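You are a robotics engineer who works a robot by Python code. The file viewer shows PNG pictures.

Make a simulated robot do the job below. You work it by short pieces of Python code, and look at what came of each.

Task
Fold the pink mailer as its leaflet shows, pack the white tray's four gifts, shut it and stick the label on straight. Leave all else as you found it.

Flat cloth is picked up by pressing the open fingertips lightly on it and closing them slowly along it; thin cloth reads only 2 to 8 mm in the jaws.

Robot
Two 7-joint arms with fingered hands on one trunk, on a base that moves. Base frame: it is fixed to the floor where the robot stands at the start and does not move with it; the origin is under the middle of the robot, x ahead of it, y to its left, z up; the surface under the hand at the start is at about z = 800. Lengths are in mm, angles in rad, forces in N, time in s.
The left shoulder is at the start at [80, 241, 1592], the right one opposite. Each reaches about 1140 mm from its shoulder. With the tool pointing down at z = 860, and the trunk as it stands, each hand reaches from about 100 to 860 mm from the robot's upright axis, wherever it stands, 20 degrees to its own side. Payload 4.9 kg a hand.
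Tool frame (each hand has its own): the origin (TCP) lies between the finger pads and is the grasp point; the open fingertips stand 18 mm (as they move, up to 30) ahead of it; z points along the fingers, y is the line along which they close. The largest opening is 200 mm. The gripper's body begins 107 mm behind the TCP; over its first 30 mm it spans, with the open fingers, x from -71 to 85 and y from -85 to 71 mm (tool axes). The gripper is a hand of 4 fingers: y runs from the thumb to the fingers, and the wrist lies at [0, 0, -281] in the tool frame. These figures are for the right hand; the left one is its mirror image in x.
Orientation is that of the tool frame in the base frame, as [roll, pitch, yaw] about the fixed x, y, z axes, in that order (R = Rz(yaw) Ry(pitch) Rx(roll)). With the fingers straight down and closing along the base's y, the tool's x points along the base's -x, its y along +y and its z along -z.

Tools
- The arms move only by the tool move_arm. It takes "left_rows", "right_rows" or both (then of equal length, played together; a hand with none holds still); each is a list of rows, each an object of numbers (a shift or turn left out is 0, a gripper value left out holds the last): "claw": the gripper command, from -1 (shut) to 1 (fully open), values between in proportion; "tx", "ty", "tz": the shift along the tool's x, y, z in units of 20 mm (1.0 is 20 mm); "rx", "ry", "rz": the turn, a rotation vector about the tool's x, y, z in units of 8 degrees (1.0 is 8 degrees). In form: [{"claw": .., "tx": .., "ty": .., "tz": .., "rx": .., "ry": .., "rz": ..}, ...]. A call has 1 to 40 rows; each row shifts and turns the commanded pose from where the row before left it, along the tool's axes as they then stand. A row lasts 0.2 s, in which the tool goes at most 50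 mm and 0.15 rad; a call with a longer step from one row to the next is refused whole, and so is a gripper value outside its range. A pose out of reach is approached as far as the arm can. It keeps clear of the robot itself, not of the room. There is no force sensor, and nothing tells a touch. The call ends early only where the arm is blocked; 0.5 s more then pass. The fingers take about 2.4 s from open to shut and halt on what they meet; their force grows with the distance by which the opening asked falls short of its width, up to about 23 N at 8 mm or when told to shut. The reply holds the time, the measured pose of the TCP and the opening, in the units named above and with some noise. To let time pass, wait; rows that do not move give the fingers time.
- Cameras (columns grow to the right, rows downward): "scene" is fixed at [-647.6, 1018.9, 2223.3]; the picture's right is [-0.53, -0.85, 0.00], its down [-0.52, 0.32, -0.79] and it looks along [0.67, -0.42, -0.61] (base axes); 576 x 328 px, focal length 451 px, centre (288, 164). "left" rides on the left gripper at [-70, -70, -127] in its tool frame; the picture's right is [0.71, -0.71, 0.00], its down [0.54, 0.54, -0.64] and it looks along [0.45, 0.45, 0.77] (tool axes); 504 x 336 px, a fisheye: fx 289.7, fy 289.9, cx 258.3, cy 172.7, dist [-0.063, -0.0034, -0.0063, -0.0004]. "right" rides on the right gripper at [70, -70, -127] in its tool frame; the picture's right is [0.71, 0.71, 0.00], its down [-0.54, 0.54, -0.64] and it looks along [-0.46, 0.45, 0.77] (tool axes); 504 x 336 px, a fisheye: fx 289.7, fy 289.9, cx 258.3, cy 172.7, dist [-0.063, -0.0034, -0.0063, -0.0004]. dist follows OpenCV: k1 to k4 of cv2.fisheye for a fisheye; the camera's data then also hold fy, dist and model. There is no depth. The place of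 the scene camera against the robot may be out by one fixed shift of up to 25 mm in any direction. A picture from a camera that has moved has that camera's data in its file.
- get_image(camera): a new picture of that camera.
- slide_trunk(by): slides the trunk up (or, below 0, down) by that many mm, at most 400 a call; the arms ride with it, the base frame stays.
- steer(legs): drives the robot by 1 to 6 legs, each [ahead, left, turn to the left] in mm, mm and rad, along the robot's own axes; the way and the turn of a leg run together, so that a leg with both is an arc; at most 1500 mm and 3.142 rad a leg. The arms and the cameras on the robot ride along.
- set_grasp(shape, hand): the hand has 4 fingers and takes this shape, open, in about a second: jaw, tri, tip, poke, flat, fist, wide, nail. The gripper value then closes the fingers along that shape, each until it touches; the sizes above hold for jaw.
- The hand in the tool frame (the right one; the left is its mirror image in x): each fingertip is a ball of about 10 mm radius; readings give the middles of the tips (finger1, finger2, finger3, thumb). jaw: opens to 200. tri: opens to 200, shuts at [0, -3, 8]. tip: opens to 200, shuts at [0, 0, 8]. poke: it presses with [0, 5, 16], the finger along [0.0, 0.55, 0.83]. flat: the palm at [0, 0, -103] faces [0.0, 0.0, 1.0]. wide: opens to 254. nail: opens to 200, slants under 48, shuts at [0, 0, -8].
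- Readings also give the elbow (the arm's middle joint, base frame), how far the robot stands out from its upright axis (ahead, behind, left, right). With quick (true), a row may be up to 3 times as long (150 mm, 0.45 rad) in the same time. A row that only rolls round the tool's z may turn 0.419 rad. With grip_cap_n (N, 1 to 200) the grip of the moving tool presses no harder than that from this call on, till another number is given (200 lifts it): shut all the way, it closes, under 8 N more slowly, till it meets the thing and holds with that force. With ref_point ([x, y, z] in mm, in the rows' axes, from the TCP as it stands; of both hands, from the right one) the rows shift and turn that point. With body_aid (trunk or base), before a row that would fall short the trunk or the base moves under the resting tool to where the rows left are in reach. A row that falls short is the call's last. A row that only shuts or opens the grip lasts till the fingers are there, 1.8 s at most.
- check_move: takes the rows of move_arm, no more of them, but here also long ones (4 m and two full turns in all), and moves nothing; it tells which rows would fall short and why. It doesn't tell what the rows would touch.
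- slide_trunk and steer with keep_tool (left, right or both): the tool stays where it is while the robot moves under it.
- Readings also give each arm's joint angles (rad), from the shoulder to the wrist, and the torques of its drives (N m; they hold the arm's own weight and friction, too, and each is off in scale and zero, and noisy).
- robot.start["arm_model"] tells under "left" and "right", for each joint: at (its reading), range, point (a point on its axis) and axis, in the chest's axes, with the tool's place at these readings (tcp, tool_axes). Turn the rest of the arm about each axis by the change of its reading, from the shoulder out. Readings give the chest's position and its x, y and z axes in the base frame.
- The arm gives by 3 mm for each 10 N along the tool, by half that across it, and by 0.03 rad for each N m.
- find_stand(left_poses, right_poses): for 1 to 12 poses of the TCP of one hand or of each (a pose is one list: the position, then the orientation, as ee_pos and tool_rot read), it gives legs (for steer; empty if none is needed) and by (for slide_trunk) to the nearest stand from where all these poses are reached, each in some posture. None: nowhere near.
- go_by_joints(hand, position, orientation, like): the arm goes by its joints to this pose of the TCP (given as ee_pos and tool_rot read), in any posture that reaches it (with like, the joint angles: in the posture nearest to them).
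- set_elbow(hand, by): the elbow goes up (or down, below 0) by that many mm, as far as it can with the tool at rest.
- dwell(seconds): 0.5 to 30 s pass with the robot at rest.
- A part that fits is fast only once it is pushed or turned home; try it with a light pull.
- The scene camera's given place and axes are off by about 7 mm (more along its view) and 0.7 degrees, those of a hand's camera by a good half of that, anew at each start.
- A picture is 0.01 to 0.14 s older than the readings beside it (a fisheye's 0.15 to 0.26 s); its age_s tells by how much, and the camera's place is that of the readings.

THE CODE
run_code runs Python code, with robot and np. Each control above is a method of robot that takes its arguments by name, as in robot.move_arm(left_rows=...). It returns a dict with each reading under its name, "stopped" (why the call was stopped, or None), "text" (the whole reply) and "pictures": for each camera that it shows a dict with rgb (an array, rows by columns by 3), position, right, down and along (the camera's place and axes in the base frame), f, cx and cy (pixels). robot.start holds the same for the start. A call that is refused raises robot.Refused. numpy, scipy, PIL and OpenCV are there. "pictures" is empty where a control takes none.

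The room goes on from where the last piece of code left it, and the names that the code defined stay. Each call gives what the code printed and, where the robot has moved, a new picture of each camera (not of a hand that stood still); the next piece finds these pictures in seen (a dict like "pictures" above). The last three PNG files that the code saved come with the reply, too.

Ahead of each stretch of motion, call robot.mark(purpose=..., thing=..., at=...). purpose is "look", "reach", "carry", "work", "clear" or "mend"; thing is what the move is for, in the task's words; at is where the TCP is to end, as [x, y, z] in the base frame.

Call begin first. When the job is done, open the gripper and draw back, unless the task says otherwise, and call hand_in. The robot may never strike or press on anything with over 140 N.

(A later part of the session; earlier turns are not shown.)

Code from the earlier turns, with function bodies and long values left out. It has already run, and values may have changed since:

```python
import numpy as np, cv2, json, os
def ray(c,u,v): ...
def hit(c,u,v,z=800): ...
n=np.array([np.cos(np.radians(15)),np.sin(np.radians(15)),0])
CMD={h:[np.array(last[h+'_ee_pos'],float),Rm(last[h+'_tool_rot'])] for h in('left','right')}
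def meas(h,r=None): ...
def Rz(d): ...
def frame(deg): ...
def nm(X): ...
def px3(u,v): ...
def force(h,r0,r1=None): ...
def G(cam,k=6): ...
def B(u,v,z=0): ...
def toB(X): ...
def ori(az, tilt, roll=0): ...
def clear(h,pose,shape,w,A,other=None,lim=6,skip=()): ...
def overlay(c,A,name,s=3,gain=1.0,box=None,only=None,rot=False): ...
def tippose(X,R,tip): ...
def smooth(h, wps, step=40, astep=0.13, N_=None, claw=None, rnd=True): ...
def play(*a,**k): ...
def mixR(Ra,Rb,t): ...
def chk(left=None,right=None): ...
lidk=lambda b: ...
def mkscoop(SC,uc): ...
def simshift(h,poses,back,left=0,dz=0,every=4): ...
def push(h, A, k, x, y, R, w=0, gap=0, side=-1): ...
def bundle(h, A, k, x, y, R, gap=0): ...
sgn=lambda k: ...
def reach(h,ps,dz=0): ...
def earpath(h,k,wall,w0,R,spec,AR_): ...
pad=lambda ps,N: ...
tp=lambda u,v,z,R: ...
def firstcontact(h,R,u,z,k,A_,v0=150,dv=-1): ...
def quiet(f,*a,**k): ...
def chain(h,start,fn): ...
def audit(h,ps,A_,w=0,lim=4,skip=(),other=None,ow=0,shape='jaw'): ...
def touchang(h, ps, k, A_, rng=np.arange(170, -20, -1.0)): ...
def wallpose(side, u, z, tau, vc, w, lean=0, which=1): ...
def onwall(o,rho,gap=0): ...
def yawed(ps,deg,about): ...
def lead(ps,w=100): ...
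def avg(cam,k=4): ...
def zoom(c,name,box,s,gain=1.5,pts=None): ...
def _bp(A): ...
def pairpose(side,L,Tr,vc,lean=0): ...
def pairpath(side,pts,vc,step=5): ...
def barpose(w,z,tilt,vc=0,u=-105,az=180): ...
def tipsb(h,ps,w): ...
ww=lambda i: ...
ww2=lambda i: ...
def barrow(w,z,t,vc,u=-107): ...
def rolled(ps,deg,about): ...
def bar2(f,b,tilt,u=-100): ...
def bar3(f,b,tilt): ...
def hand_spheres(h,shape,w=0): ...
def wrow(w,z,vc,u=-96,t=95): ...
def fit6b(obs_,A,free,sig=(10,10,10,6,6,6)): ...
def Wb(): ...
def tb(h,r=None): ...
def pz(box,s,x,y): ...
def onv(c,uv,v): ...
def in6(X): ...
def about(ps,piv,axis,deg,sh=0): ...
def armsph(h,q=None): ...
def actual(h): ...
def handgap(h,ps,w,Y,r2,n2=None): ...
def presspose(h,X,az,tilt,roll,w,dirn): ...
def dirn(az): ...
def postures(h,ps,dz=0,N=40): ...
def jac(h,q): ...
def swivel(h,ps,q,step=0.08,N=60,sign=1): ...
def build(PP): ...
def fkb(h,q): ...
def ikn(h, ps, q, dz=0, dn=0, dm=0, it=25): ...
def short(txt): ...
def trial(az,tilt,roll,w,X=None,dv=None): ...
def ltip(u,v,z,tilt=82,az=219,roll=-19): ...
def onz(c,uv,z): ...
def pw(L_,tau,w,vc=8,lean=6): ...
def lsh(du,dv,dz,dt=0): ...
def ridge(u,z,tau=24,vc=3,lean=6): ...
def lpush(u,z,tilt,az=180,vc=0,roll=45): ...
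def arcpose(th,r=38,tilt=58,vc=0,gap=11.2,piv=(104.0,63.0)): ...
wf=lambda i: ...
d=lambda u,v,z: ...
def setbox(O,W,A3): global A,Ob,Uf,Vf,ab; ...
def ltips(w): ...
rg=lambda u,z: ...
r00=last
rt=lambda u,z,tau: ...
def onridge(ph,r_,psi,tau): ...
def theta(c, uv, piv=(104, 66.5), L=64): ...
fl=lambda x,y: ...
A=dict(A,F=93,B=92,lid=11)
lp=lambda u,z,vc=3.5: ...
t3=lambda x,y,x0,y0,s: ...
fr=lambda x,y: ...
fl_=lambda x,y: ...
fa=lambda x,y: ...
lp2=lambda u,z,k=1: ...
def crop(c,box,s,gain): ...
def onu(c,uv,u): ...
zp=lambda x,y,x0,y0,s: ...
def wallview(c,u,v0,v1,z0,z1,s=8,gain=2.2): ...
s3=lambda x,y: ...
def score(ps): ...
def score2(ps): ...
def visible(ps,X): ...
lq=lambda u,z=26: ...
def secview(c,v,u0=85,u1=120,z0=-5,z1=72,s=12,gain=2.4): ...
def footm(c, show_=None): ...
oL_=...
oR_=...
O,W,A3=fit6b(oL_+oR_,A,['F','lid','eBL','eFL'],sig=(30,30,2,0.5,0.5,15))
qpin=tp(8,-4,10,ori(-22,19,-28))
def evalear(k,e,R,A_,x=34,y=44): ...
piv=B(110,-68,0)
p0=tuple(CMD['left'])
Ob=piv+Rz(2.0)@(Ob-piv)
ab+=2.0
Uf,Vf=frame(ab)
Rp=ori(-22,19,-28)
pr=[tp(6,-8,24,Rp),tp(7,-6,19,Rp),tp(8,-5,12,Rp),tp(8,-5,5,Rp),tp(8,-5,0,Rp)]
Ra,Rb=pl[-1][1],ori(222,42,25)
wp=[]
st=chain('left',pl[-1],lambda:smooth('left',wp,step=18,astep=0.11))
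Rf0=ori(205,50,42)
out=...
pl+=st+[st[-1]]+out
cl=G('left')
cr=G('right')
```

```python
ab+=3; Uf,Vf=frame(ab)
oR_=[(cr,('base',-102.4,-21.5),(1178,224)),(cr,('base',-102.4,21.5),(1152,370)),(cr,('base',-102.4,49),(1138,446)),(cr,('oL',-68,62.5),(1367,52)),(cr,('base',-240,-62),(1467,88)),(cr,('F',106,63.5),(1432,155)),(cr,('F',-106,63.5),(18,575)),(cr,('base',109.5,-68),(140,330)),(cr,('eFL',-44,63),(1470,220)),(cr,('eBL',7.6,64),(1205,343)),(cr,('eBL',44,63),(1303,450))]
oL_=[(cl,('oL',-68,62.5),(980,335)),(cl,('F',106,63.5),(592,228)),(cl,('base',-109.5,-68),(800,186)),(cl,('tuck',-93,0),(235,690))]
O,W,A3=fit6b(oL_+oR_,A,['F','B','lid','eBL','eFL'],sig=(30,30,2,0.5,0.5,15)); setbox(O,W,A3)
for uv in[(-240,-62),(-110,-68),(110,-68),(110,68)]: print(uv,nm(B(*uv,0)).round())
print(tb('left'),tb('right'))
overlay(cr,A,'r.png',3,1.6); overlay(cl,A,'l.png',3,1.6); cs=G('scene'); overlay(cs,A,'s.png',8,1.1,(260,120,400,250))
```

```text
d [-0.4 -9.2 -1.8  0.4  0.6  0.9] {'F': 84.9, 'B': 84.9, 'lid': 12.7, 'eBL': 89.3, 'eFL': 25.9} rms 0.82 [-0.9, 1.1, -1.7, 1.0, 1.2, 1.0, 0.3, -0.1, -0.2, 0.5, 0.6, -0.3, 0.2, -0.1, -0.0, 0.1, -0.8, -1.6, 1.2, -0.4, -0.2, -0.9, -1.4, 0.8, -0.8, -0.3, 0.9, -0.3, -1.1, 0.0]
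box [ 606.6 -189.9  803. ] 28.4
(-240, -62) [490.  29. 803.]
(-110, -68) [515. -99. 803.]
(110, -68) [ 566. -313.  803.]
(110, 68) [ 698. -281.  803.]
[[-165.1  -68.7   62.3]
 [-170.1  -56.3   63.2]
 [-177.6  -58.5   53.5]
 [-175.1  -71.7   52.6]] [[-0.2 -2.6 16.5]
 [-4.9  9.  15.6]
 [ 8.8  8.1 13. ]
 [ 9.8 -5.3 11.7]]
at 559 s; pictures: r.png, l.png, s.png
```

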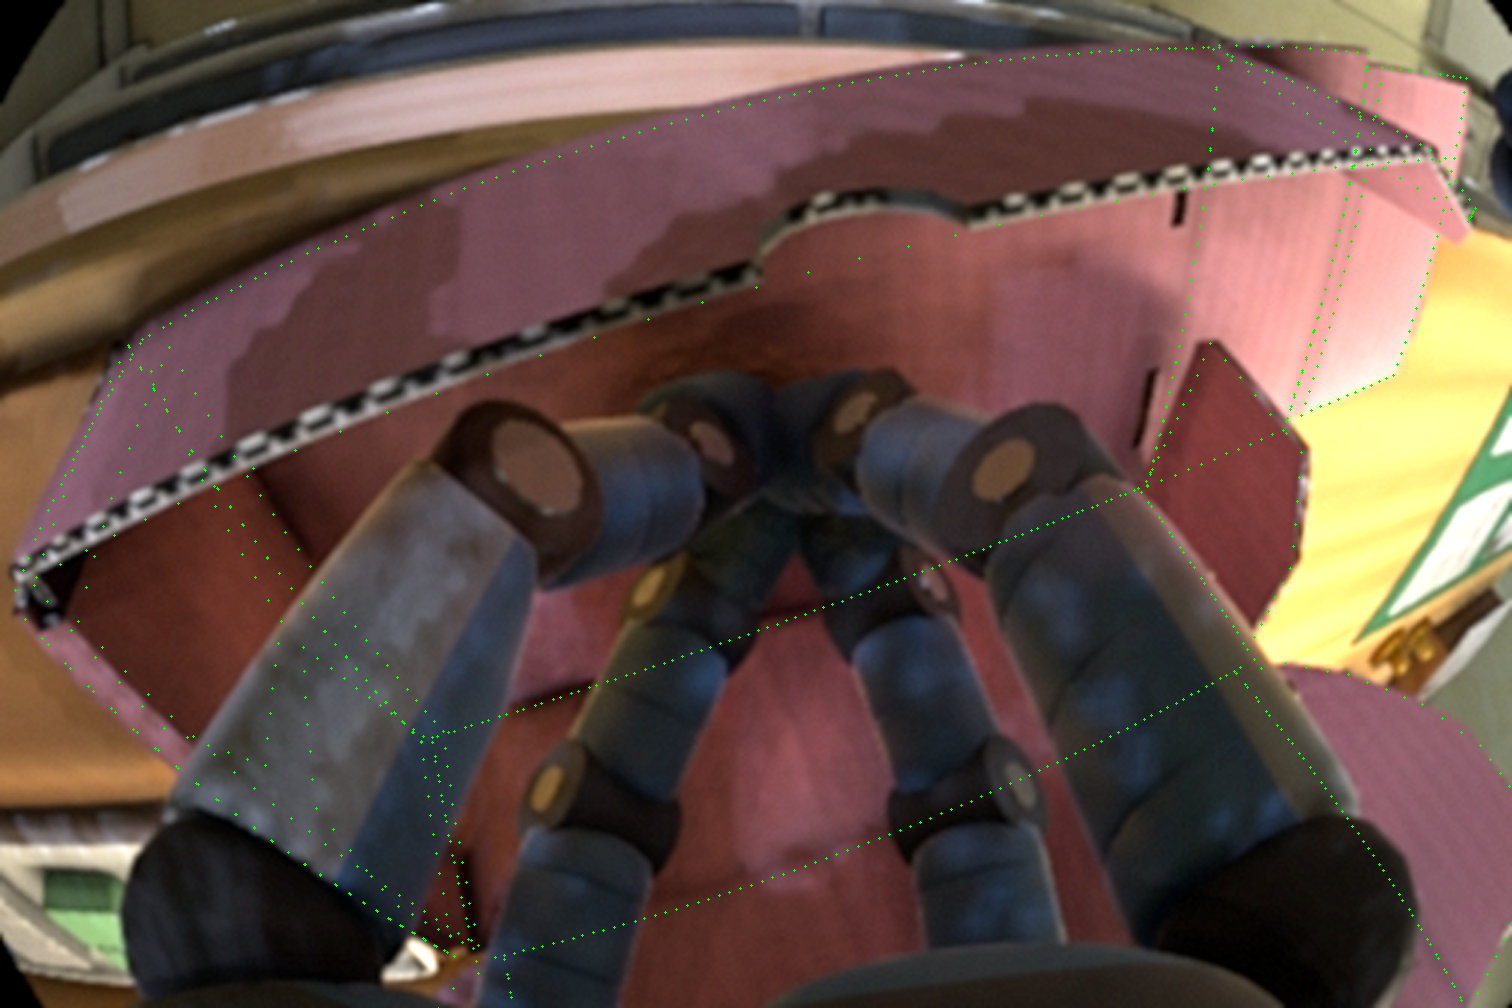

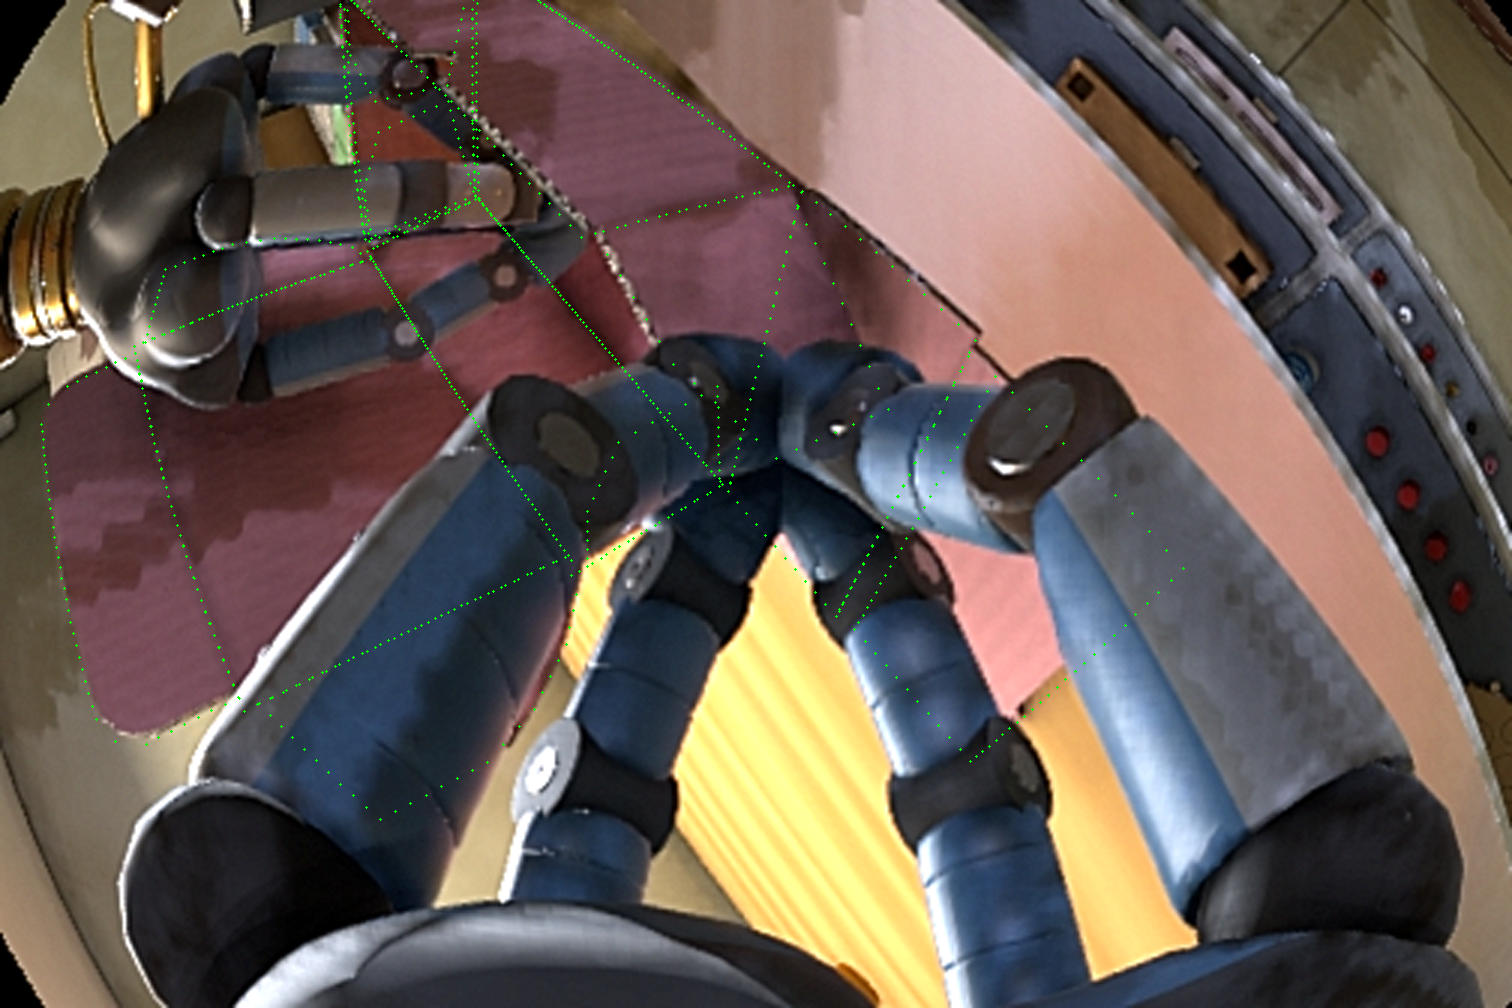

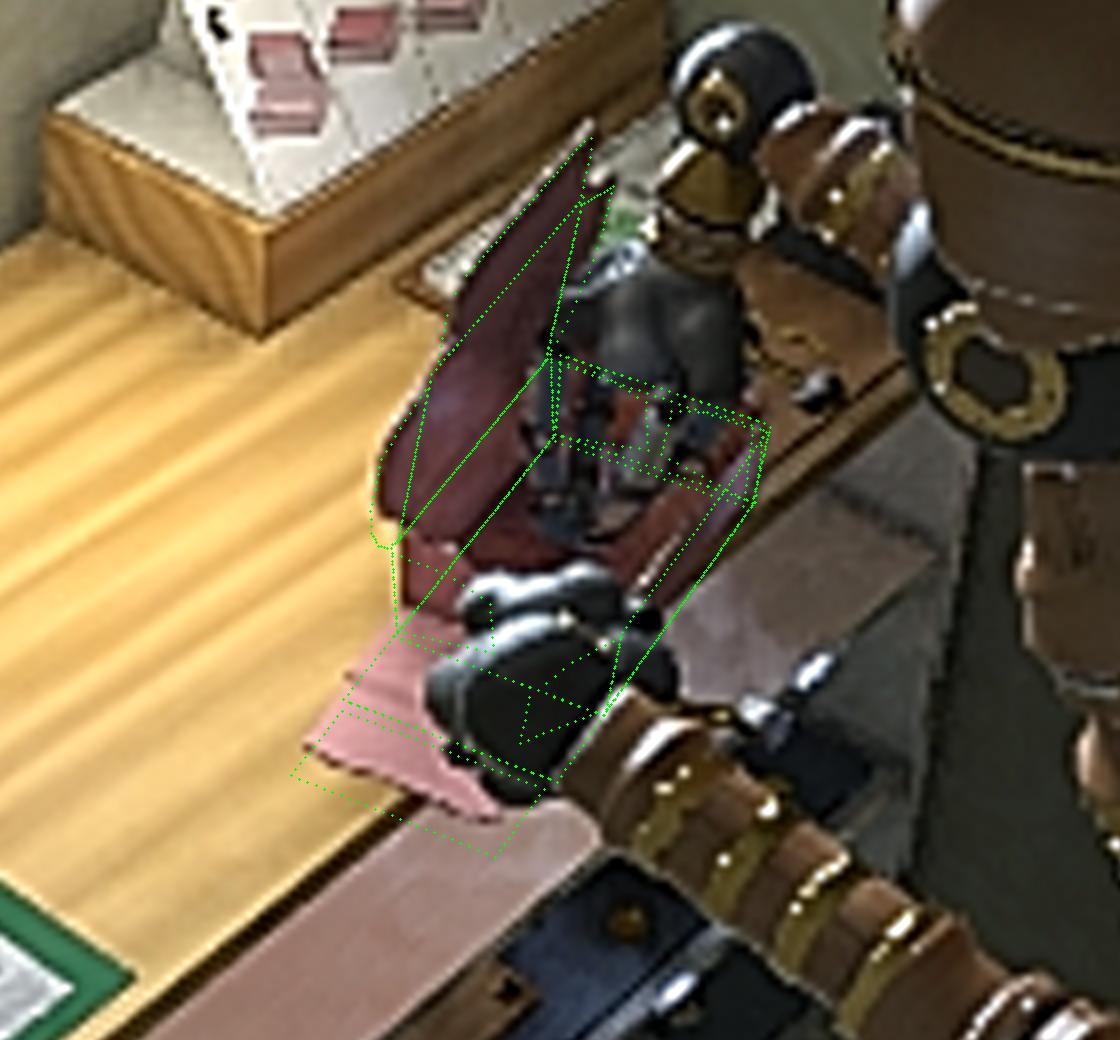

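```python
def hitn(c,uv,n_):
    dd=ray(c,*uv); t_=(n_-c['position']@n)/(dd@n); return nm(c['position']+t_*dd).round()
for n_ in(450,500,550,600):
    print(n_,[hitn(cl,px3(x,y),n_)[2] for x,y in((1000,55),(1290,400),(1450,700))],[hitn(cs,zp(x,y,260,120,8),n_)[2] for x,y in((560,872),(400,1020))],[hitn(cr,px3(x,y),n_)[2] for x,y in((800,40),(300,90))])
for x,y in[(0,385),(100,348)]: print('board',nm(hit(cr,*px3(x,y),817)).round())
qpin=tp(*tb('right').mean(0),CMD['right'][1])
Ra,Rb=CMD['left'][1],ori(182,38,42); wp=[]
for e,f in((27,0),(50,.1),(80,.35),(108,.65),(134,.9),(160,1)):
    ps,inf,c=evalear('eFL',e,mixR(Ra,Rb,f),A); wp.append(ps); print(e,toB(ps[0]+ps[1]@[0,0,9]).round(),inf[:2],c[:3])
```

```text
450 [np.float64(790.0), np.float64(788.0), np.float64(786.0)] [np.float64(812.0), np.float64(800.0)] [np.float64(1163.0), np.float64(1157.0)]
500 [np.float64(700.0), np.float64(696.0), np.float64(694.0)] [np.float64(725.0), np.float64(713.0)] [np.float64(933.0), np.float64(933.0)]
550 [np.float64(610.0), np.float64(605.0), np.float64(601.0)] [np.float64(638.0), np.float64(625.0)] [np.float64(702.0), np.float64(709.0)]
600 [np.float64(520.0), np.float64(514.0), np.float64(509.0)] [np.float64(551.0), np.float64(537.0)] [np.float64(472.0), np.float64(484.0)]
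board [ 558. -336.  817.]
board [ 558. -310.  817.]
27 [-155.  -71.   34.] ('f2d', [-49.0, 53.0]) [('oL', 'f3tip', 17), ('oL', 'f3d', 19), ('oL', 'thtip', 19)]
50 [-150.  -50.   36.] ('f2tip', [-38.0, 48.0]) [('oL', 'thtip', 19), ('oL', 'f3tip', 19), ('oL', 'thd', 20)]
80 [-132.  -31.   37.] ('f1tip', [-38.0, 37.0]) [('oL', 'f3tip', 21), ('oL', 'thtip', 21), ('F', 'f1m', 22)]
108 [-112.  -23.   38.] ('f1tip', [-38.0, 40.0]) [('eBL', 'f2d', 8), ('eBL', 'f2m', 10), ('eBL', 'f2tip', 11)]
134 [-93. -22.  38.] ('f1m', [-62.0, 33.0]) [('eBL', 'f3d', 4), ('eBL', 'f3m', 5), ('eBL', 'f2d', 13)]
160 [-74. -30.  37.] ('f1m', [-62.0, 39.0]) [('eBL', 'f3m', 5), ('F', 'thm', 9), ('F', 'f1m', 11)]
at 559 s; pictures: none, as the robot has not moved
```

```python
st=smooth('left',[tp(-162,-78,42,Ra)]+wp,step=18,astep=0.11)
Rc=ori(196,70,45)
out=chain('left',st[-1],lambda:smooth('left',[tp(-85,-21,42,Rb),tp(-106,-19,52,Rb),tp(-140,-22,66,mixR(Rb,Rc,.2)),tp(-205,-36,62,mixR(Rb,Rc,.7)),tp(-262,-50,42,Rc)],step=28))
pl=st+[st[-1]]+out
audit('left',out[3:],{**A,'eFL':88},lim=5,other=[qpin]); print(len(pl),short(chk(pl)))
robot.mark(purpose='work',thing='front left ear of the pink mailer',at=list(st[-1][0]))
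play(left=pl); A['eFL']=86
print(force('right',r00),tb('right'))
cl=G('left');cr=G('right'); overlay(cl,A,'l.png',3,1.5); overlay(cr,A,'r.png',3,1.6)
```

```text
18 every row is in reach
  >> left joints allow a turn about the tool's z of: [2.269, 0.0]
left [460.  187.6 849.7] err [-0.4  1.4  1.6] [ 0.   0.  -0.3] w 0.0 jaw q [ 0.23 -0.45  0.13  1.95  1.28 -1.4  -0.79]
right [637.8 -34.3 824.3] err [-4.5  0.5 12.8] [-0.1 -0.1  0.2] w 0.0 jaw q [ 0.35  0.04 -0.4   1.88  0.34 -1.81 -0.73]
t 563.1 stopped None
[-4.2  1.9 30.8] [[-0.1 -2.4 16.5]
 [-4.8  9.1 15.6]
 [ 8.9  8.2 13. ]
 [ 9.9 -5.1 11.7]]
at 563 s; pictures: scene, left, l.png, r.png
```

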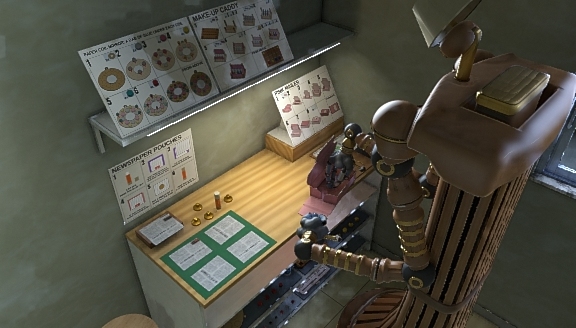

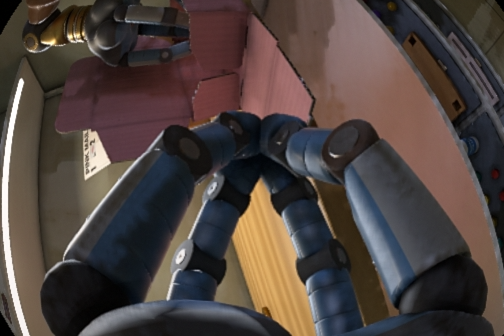

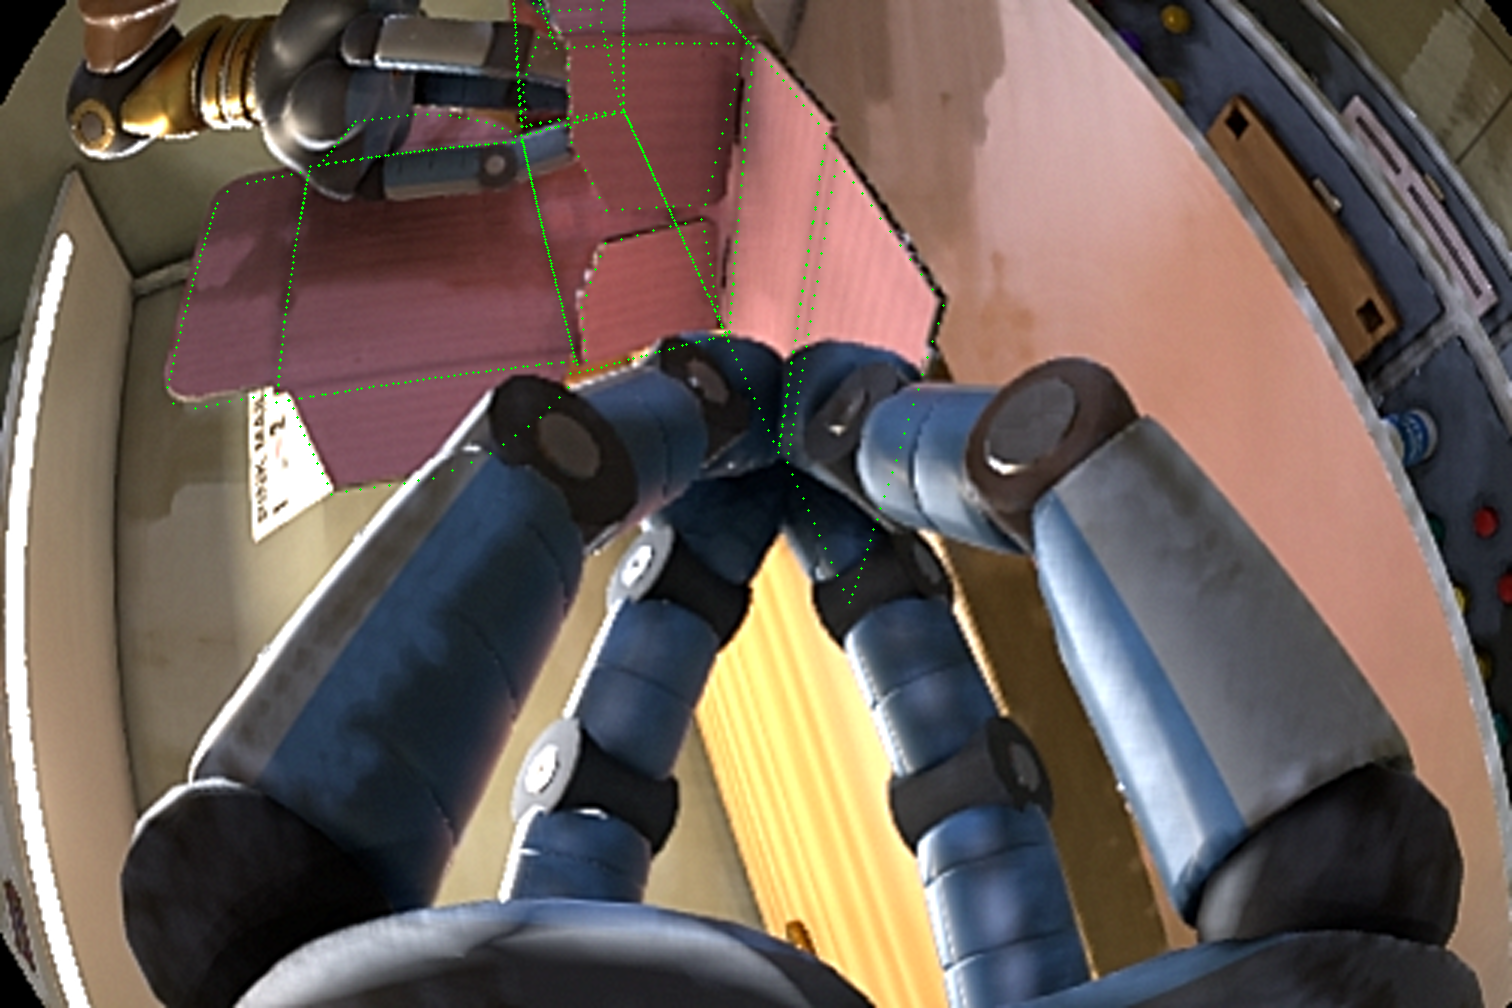

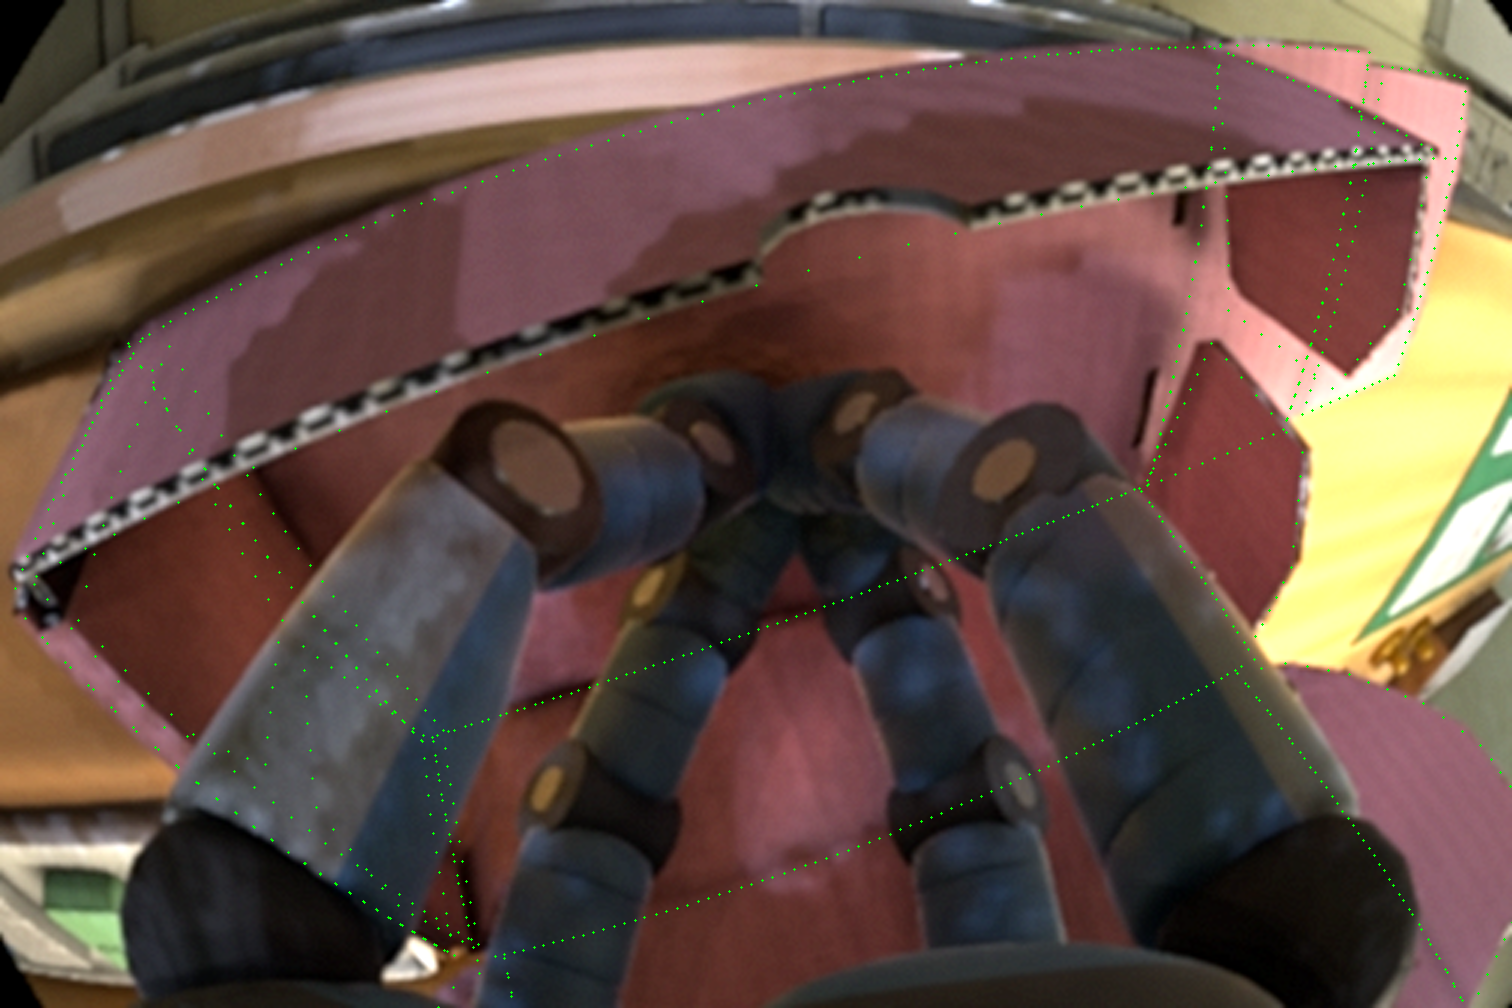

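```python
from scipy.optimize import minimize
A.update(eFL=88,eBL=89,lid=13.5)
def shape(o,s,i):
    a=np.radians([o,o+s,o+s+i]); P=[np.array([109.5,-1.2])]
    for L_,x in zip((62.5,7,63.7),a): P.append(P[-1]+L_*np.array([np.cos(x),np.sin(x)]))
    return P,a
def sd(c,P,a,j):
    t=np.array([np.cos(a[j]),np.sin(a[j])]); nrm=np.array([t[1],-t[0]]); return (c-P[j])@nrm-11.5,(c-P[j])@t
def solve(L_,T_,x0):
    E=lambda x:(0.25*x@x+16*x.sum())/100
    def con(x):
        P,a=shape(*x); return np.array([sd(np.array(L_,float),P,a,2)[0],sd(np.array(T_,float),P,a,0)[0] if T_ is not None else 1,91-x[0]])
    r=minimize(E,x0,constraints={'type':'ineq','fun':con},bounds=[(0,95),(0,170),(0,170)],method='SLSQP'); P,a=shape(*r.x)
    return r.x,sd(np.array(L_,float),P,a,2),(sd(np.array(T_,float),P,a,0) if T_ is not None else None),P
D_=58
path=[((222,5),None),((216,35),None),((198,62),None),((172,84),None),((150,96),76),((128,102),74),((108,101),68),((90,94),56),((76,82),40),((68,69),22),((68,57),12),((74,48),8)]
x=np.array([5.,2,2])
for L_,tau in path:
    T_=None if tau is None else np.array(L_)+D_*np.array([np.cos(np.radians(tau)),-np.sin(np.radians(tau))])
    x,a_,b_,P=solve(L_,T_,x+[5,5,5]); print(L_,None if T_ is None else T_.round(),'ang',x.round(),'theta',round(270-x.sum()),'L',np.round(a_),'T',None if b_ is None else np.round(b_),'hinge',P[2].round(),'tip',P[3].round())
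c0=tb('right').mean(0); print(c0)
for az,tilt in[(-22,19),(-10,24),(-5,28),(0,28),(5,28)]:
    q=tp(c0[0],c0[1],c0[2],ori(az,tilt,-28-(az+22)*0.7)); print(az,tilt,clear('right',q,'jaw',0,A,lim=15,skip=('base','table'))[:4])
```

```text
(222, 5) None ang [9. 0. 0.] theta 261 L [-0. 43.] T None hinge [178.  10.] tip [241.  20.]
(216, 35) None ang [25.  0.  0.] theta 245 L [ 0. 42.] T None hinge [173.  28.] tip [231.  54.]
(198, 62) None ang [42.  0.  0.] theta 228 L [-0. 39.] T None hinge [161.  45.] tip [209.  87.]
(172, 84) None ang [58.  4.  0.] theta 207 L [ 0. 35.] T None hinge [146.  58.] tip [175. 115.]
(150, 96) [164.  40.] ang [69.  9.  2.] theta 190 L [ 0. 34.] T [25. 57.] hinge [133.  64.] tip [144. 127.]
(128, 102) [144.  46.] ang [79. 13.  5.] theta 172 L [ 0. 34.] T [13. 53.] hinge [121.  67.] tip [113. 130.]
(108, 101) [130.  47.] ang [89. 16.  7.] theta 158 L [ 0. 31.] T [ 8. 49.] hinge [109.  68.] tip [ 85. 127.]
(90, 94) [122.  46.] ang [91. 31. 19.] theta 129 L [-0. 28.] T [ 2. 47.] hinge [105.  67.] tip [ 55. 107.]
(76, 82) [120.  45.] ang [91. 47. 34.] theta 99 L [ 0. 30.] T [ 0. 46.] hinge [104.  66.] tip [41. 76.]
(68, 69) [122.  47.] ang [89. 57. 46.] theta 78 L [ 0. 35.] T [-0. 49.] hinge [105.  65.] tip [42. 52.]
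(68, 57) [125.  45.] ang [85. 65. 56.] theta 63 L [ 0. 39.] T [-0. 47.] hinge [108.  65.] tip [52. 36.]
(74, 48) [131.  40.] ang [76. 72. 65.] theta 57 L [-0. 46.] T [ 0. 45.] hinge [118.  63.] tip [65. 28.]
[ 3.475  2.45  14.2  ]
-22 19 [('lid', 'palm', 4), ('tuck', 'palm', 7)]
-10 24 [('lid', 'palm', -3), ('dR', 'palm', 5), ('tuck', 'palm', 6)]
-5 28 [('lid', 'palm', -7), ('dR', 'palm', -3), ('tuck', 'palm', 7), ('lid', 'f2p', 14)]
0 28 [('lid', 'palm', -13), ('dR', 'palm', -8), ('tuck', 'palm', 4), ('lid', 'wrist', 7)]
5 28 [('lid', 'palm', -19), ('dR', 'palm', -11), ('lid', 'wrist', -1), ('tuck', 'wrist', -1)]
at 563 s; pictures: none, as the robot has not moved
```

```python
WL=54; DD=(10+WL/2)*2**.5
def lw(L_,tau,vc=-8,lean=6,w=WL): return wallpose(-1,L_[0],L_[1],tau,vc,w,lean)
Rs=ori(200,92,45)
w1=[tp(-275,-56,0,mixR(CMD['left'][1],Rs,.7)),tp(-262,-54,-34,Rs),tp(-230,-44,-38,Rs)]
a=smooth('left',w1,step=26)
w2=[tp(-224,-42,-8,Rs),tp(-218,-34,24,ori(198,86,45)),tp(-201,-22,52,ori(191,78,45))]
b=chain('left',a[-1],lambda:smooth('left',w2,step=15))
c=chain('left',b[-1],lambda:smooth('left',[lw((172,86),72,-10,3)],step=7,N_=4))
c[0]=c[0]+(WL/100-1,)
audit('left',a,A,0,lim=4); print('lift'); audit('left',b+c,lambda i:A,w=lambda i:0 if i<len(b) else WL,lim=6,skip=('oL','sL','iL'))
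pl=a+b+c
q0=tuple(CMD['right']); cc=q0[0]+q0[1]@[0,0,9]; Rq=ori(-4,28,-41)
pr=[tippose(cc+[0,0,1.0*f],mixR(q0[1],Rq,f),[0,0,9]) for f in(.25,.5,.75,1)]
t=short(chk(pad(pl,len(pl)),pad(pr,len(pl)))); print(len(pl),t)
print(toB(c[-1][0]).round(),toB(b[-1][0]).round())
```

```text
lift
17 every row is in reach
[-188.   -9.   64.] [-210.  -24.   54.]
at 563 s; pictures: scene
```

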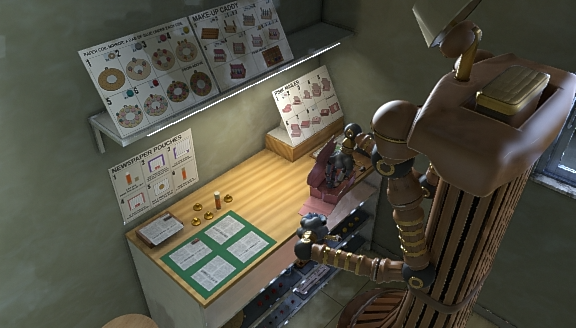

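```python
robot.mark(purpose='work',thing='left side wall of the pink mailer',at=list(pl[-1][0]))
play(left=pl,right=pr); A.update(oL=55,sL=8,iL=4,lid=8)
print(force('right',r00),tb('right'),tb('left'))
cl=G('left');cr=G('right'); overlay(cl,A,'l.png',3,1.5); overlay(cr,A,'r.png',3,1.6)
```

```text
>> left joints allow a turn about the tool's z of: [2.094, -3.84]
  >> right joints allow a turn about the tool's z of: [3.84, -2.094]
left [536.7 133.8 866.1] err [-1.2 -0.6 -0.5] [-0.1  0.2 -0.4] w 57.2 jaw q [ 0.1  -0.21  0.08  1.79  1.27 -1.51 -0.8 ]
right [641.6 -36.7 824.8] err [-2.4 -0.9 12.9] [-0.2  0.   0.2] w 0.0 jaw q [ 0.38  0.13 -0.36  1.73  0.56 -1.9  -0.88]
t 566.9 stopped None
[-6.1 -3.  34.8] [[ 2.9 -1.8 19.4]
 [-3.3  8.6 18.1]
 [ 9.8  9.9 13.2]
 [12.9 -3.2 12.2]] [[-171.9  -42.1   88.8]
 [-172.    14.9   87.1]
 [-188.1   17.    37.3]
 [-188.1  -34.4   34.5]]
at 567 s; pictures: scene, right, left, l.png, r.png
```

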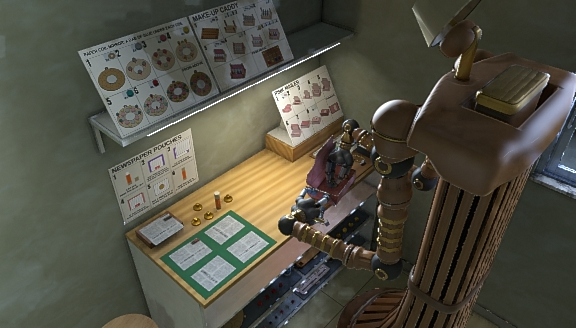

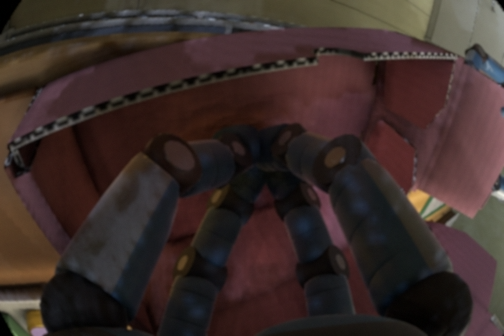

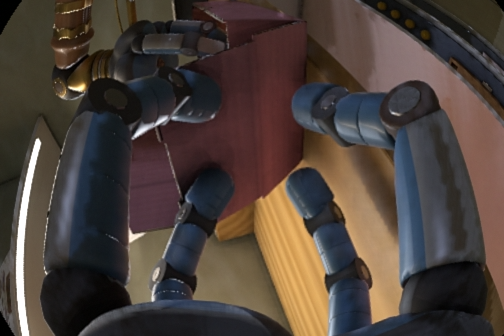

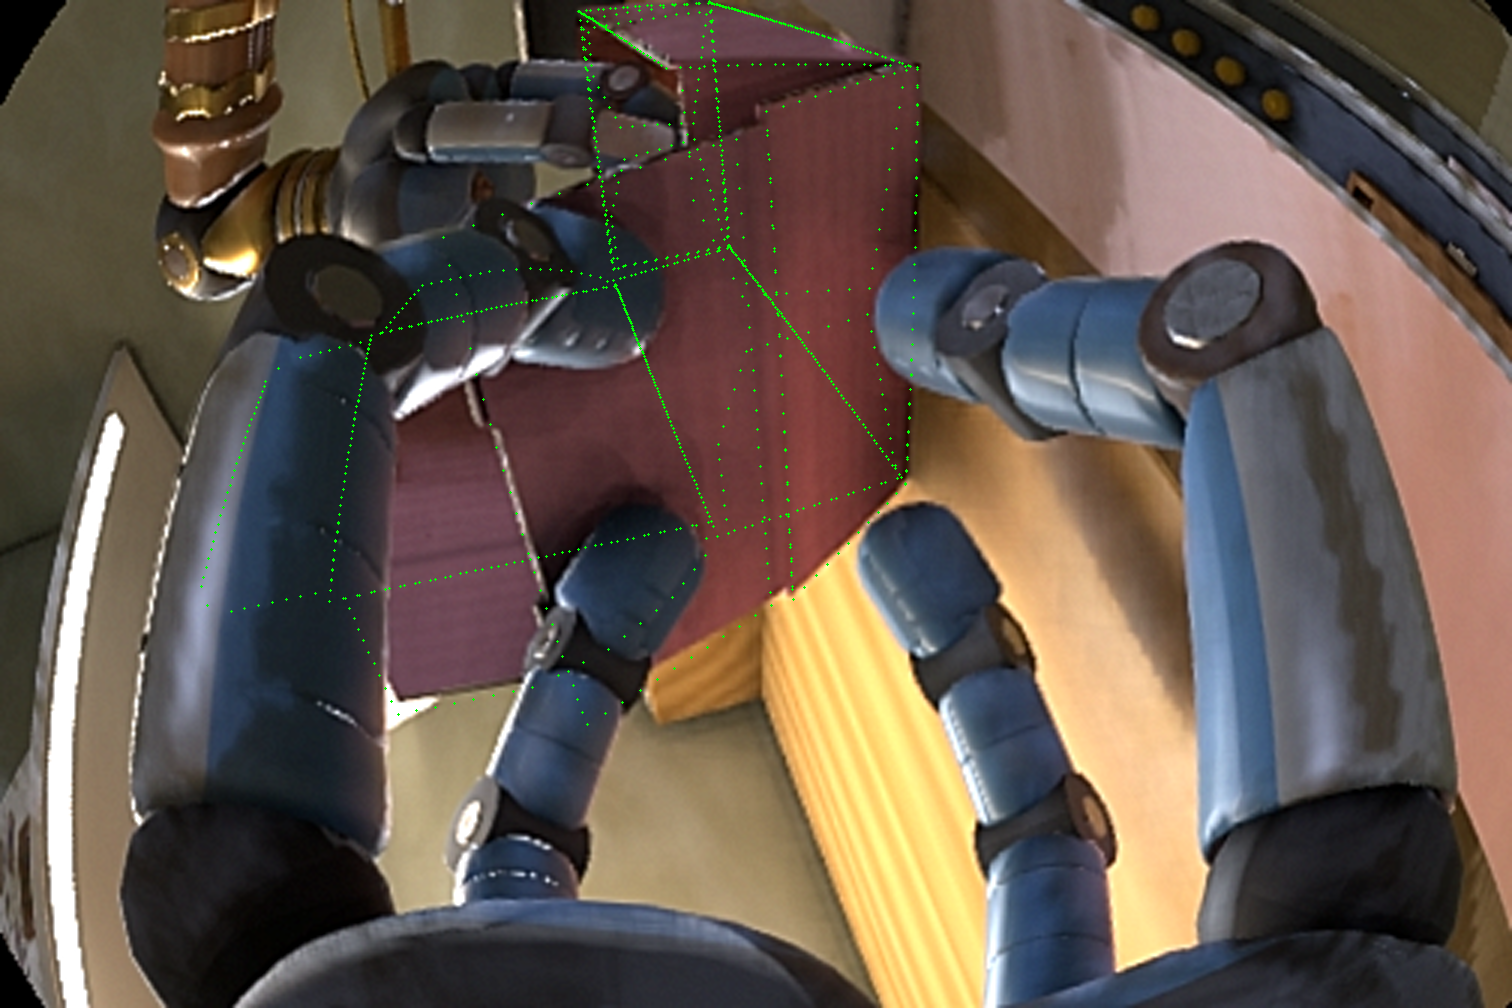

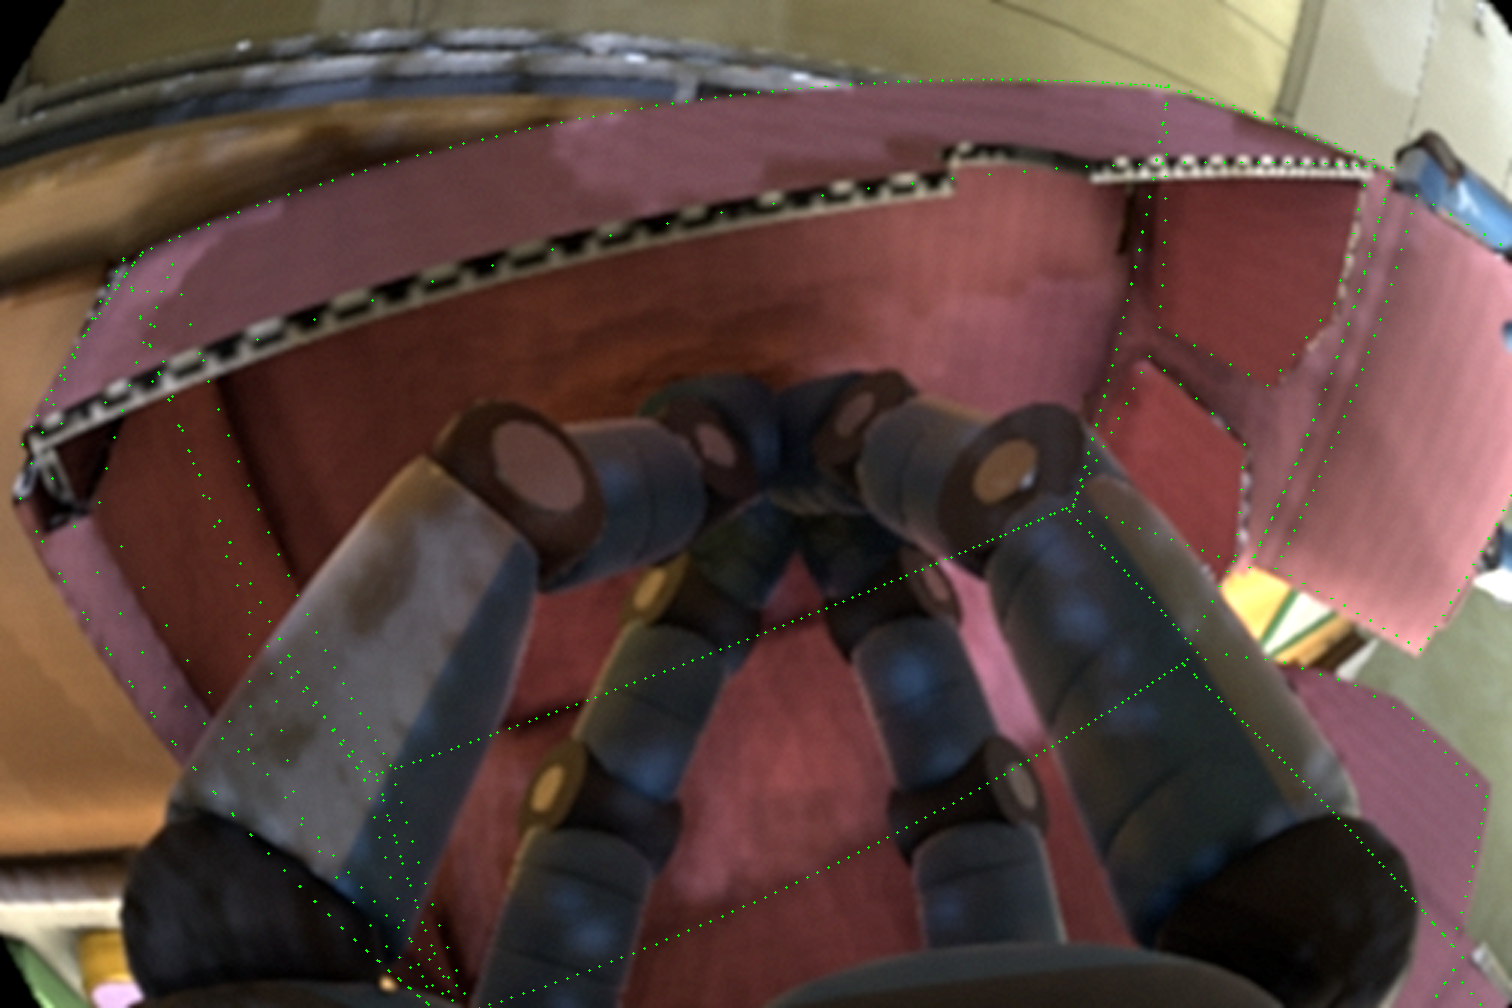

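```python
Ls=[((150,97),72,-9,4),((128,102),70,-8,5),((108,99),67,-8,6),((93,92),57,-8,6),((81,80),40,-8,7)]
pl=smooth('left',[lw(*x) for x in Ls],step=13,astep=0.1)
qpin=meas('right')
audit('left',pl,A,w=WL,lim=5,skip=('oL','sL','iL'),other=[qpin]); t=short(chk(pl)); print(len(pl),t)
if 'every' in t:
    robot.mark(purpose='work',thing='left side wall of the pink mailer',at=list(pl[-1][0]))
    play(left=pl); A.update(oL=90,sL=50,iL=38)
    print(force('right',r00),tb('right'),tb('left'))
    cl=G('left');cr=G('right'); overlay(cl,A,'l.png',3,1.5); overlay(cr,A,'r.png',3,1.6)
```

```text
left 5 [-119.   -6.   77.] [('eFL', 'thtip', 4), ('eBL', 'f3tip', 5)]
   left 6 [-114.   -6.   74.] [('eFL', 'thtip', 2), ('eBL', 'f3tip', 2)]
   left 7 [-110.   -6.   73.] [('eFL', 'thtip', 0), ('eBL', 'f3tip', 1)]
   left 8 [-107.   -7.   71.] [('eFL', 'thtip', 0), ('eBL', 'f3tip', 1)]
   left 9 [-106.   -7.   69.] [('eFL', 'thtip', 1), ('eBL', 'f3tip', 2)]
10 every row is in reach
  >> left joints allow a turn about the tool's z of: [2.618, -3.316]
left [578.4  64.1 875.4] err [-0.2  0.4  3. ] [-0.  -0.  -0.2] w 54.5 jaw q [-0.09 -0.13 -0.14  2.04  0.54 -1.48 -0.29]
right [641.7 -36.8 824.7] err [-2.3 -1.  12.8] [-0.   0.1  0.1] w 0.0 jaw q [ 0.38  0.13 -0.36  1.73  0.56 -1.9  -0.88]
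t 569.6 stopped None
[-5.8 -2.6 34.4] [[ 3.  -1.8 19.3]
 [-3.2  8.7 18. ]
 [ 9.9  9.9 13.1]
 [13.  -3.2 12.1]] [[ -80.8  -33.7   79.3]
 [ -81.3   18.    86.6]
 [-121.2   21.8   53. ]
 [-121.3  -29.2   46.3]]
at 570 s; pictures: scene, left, l.png, r.png
```

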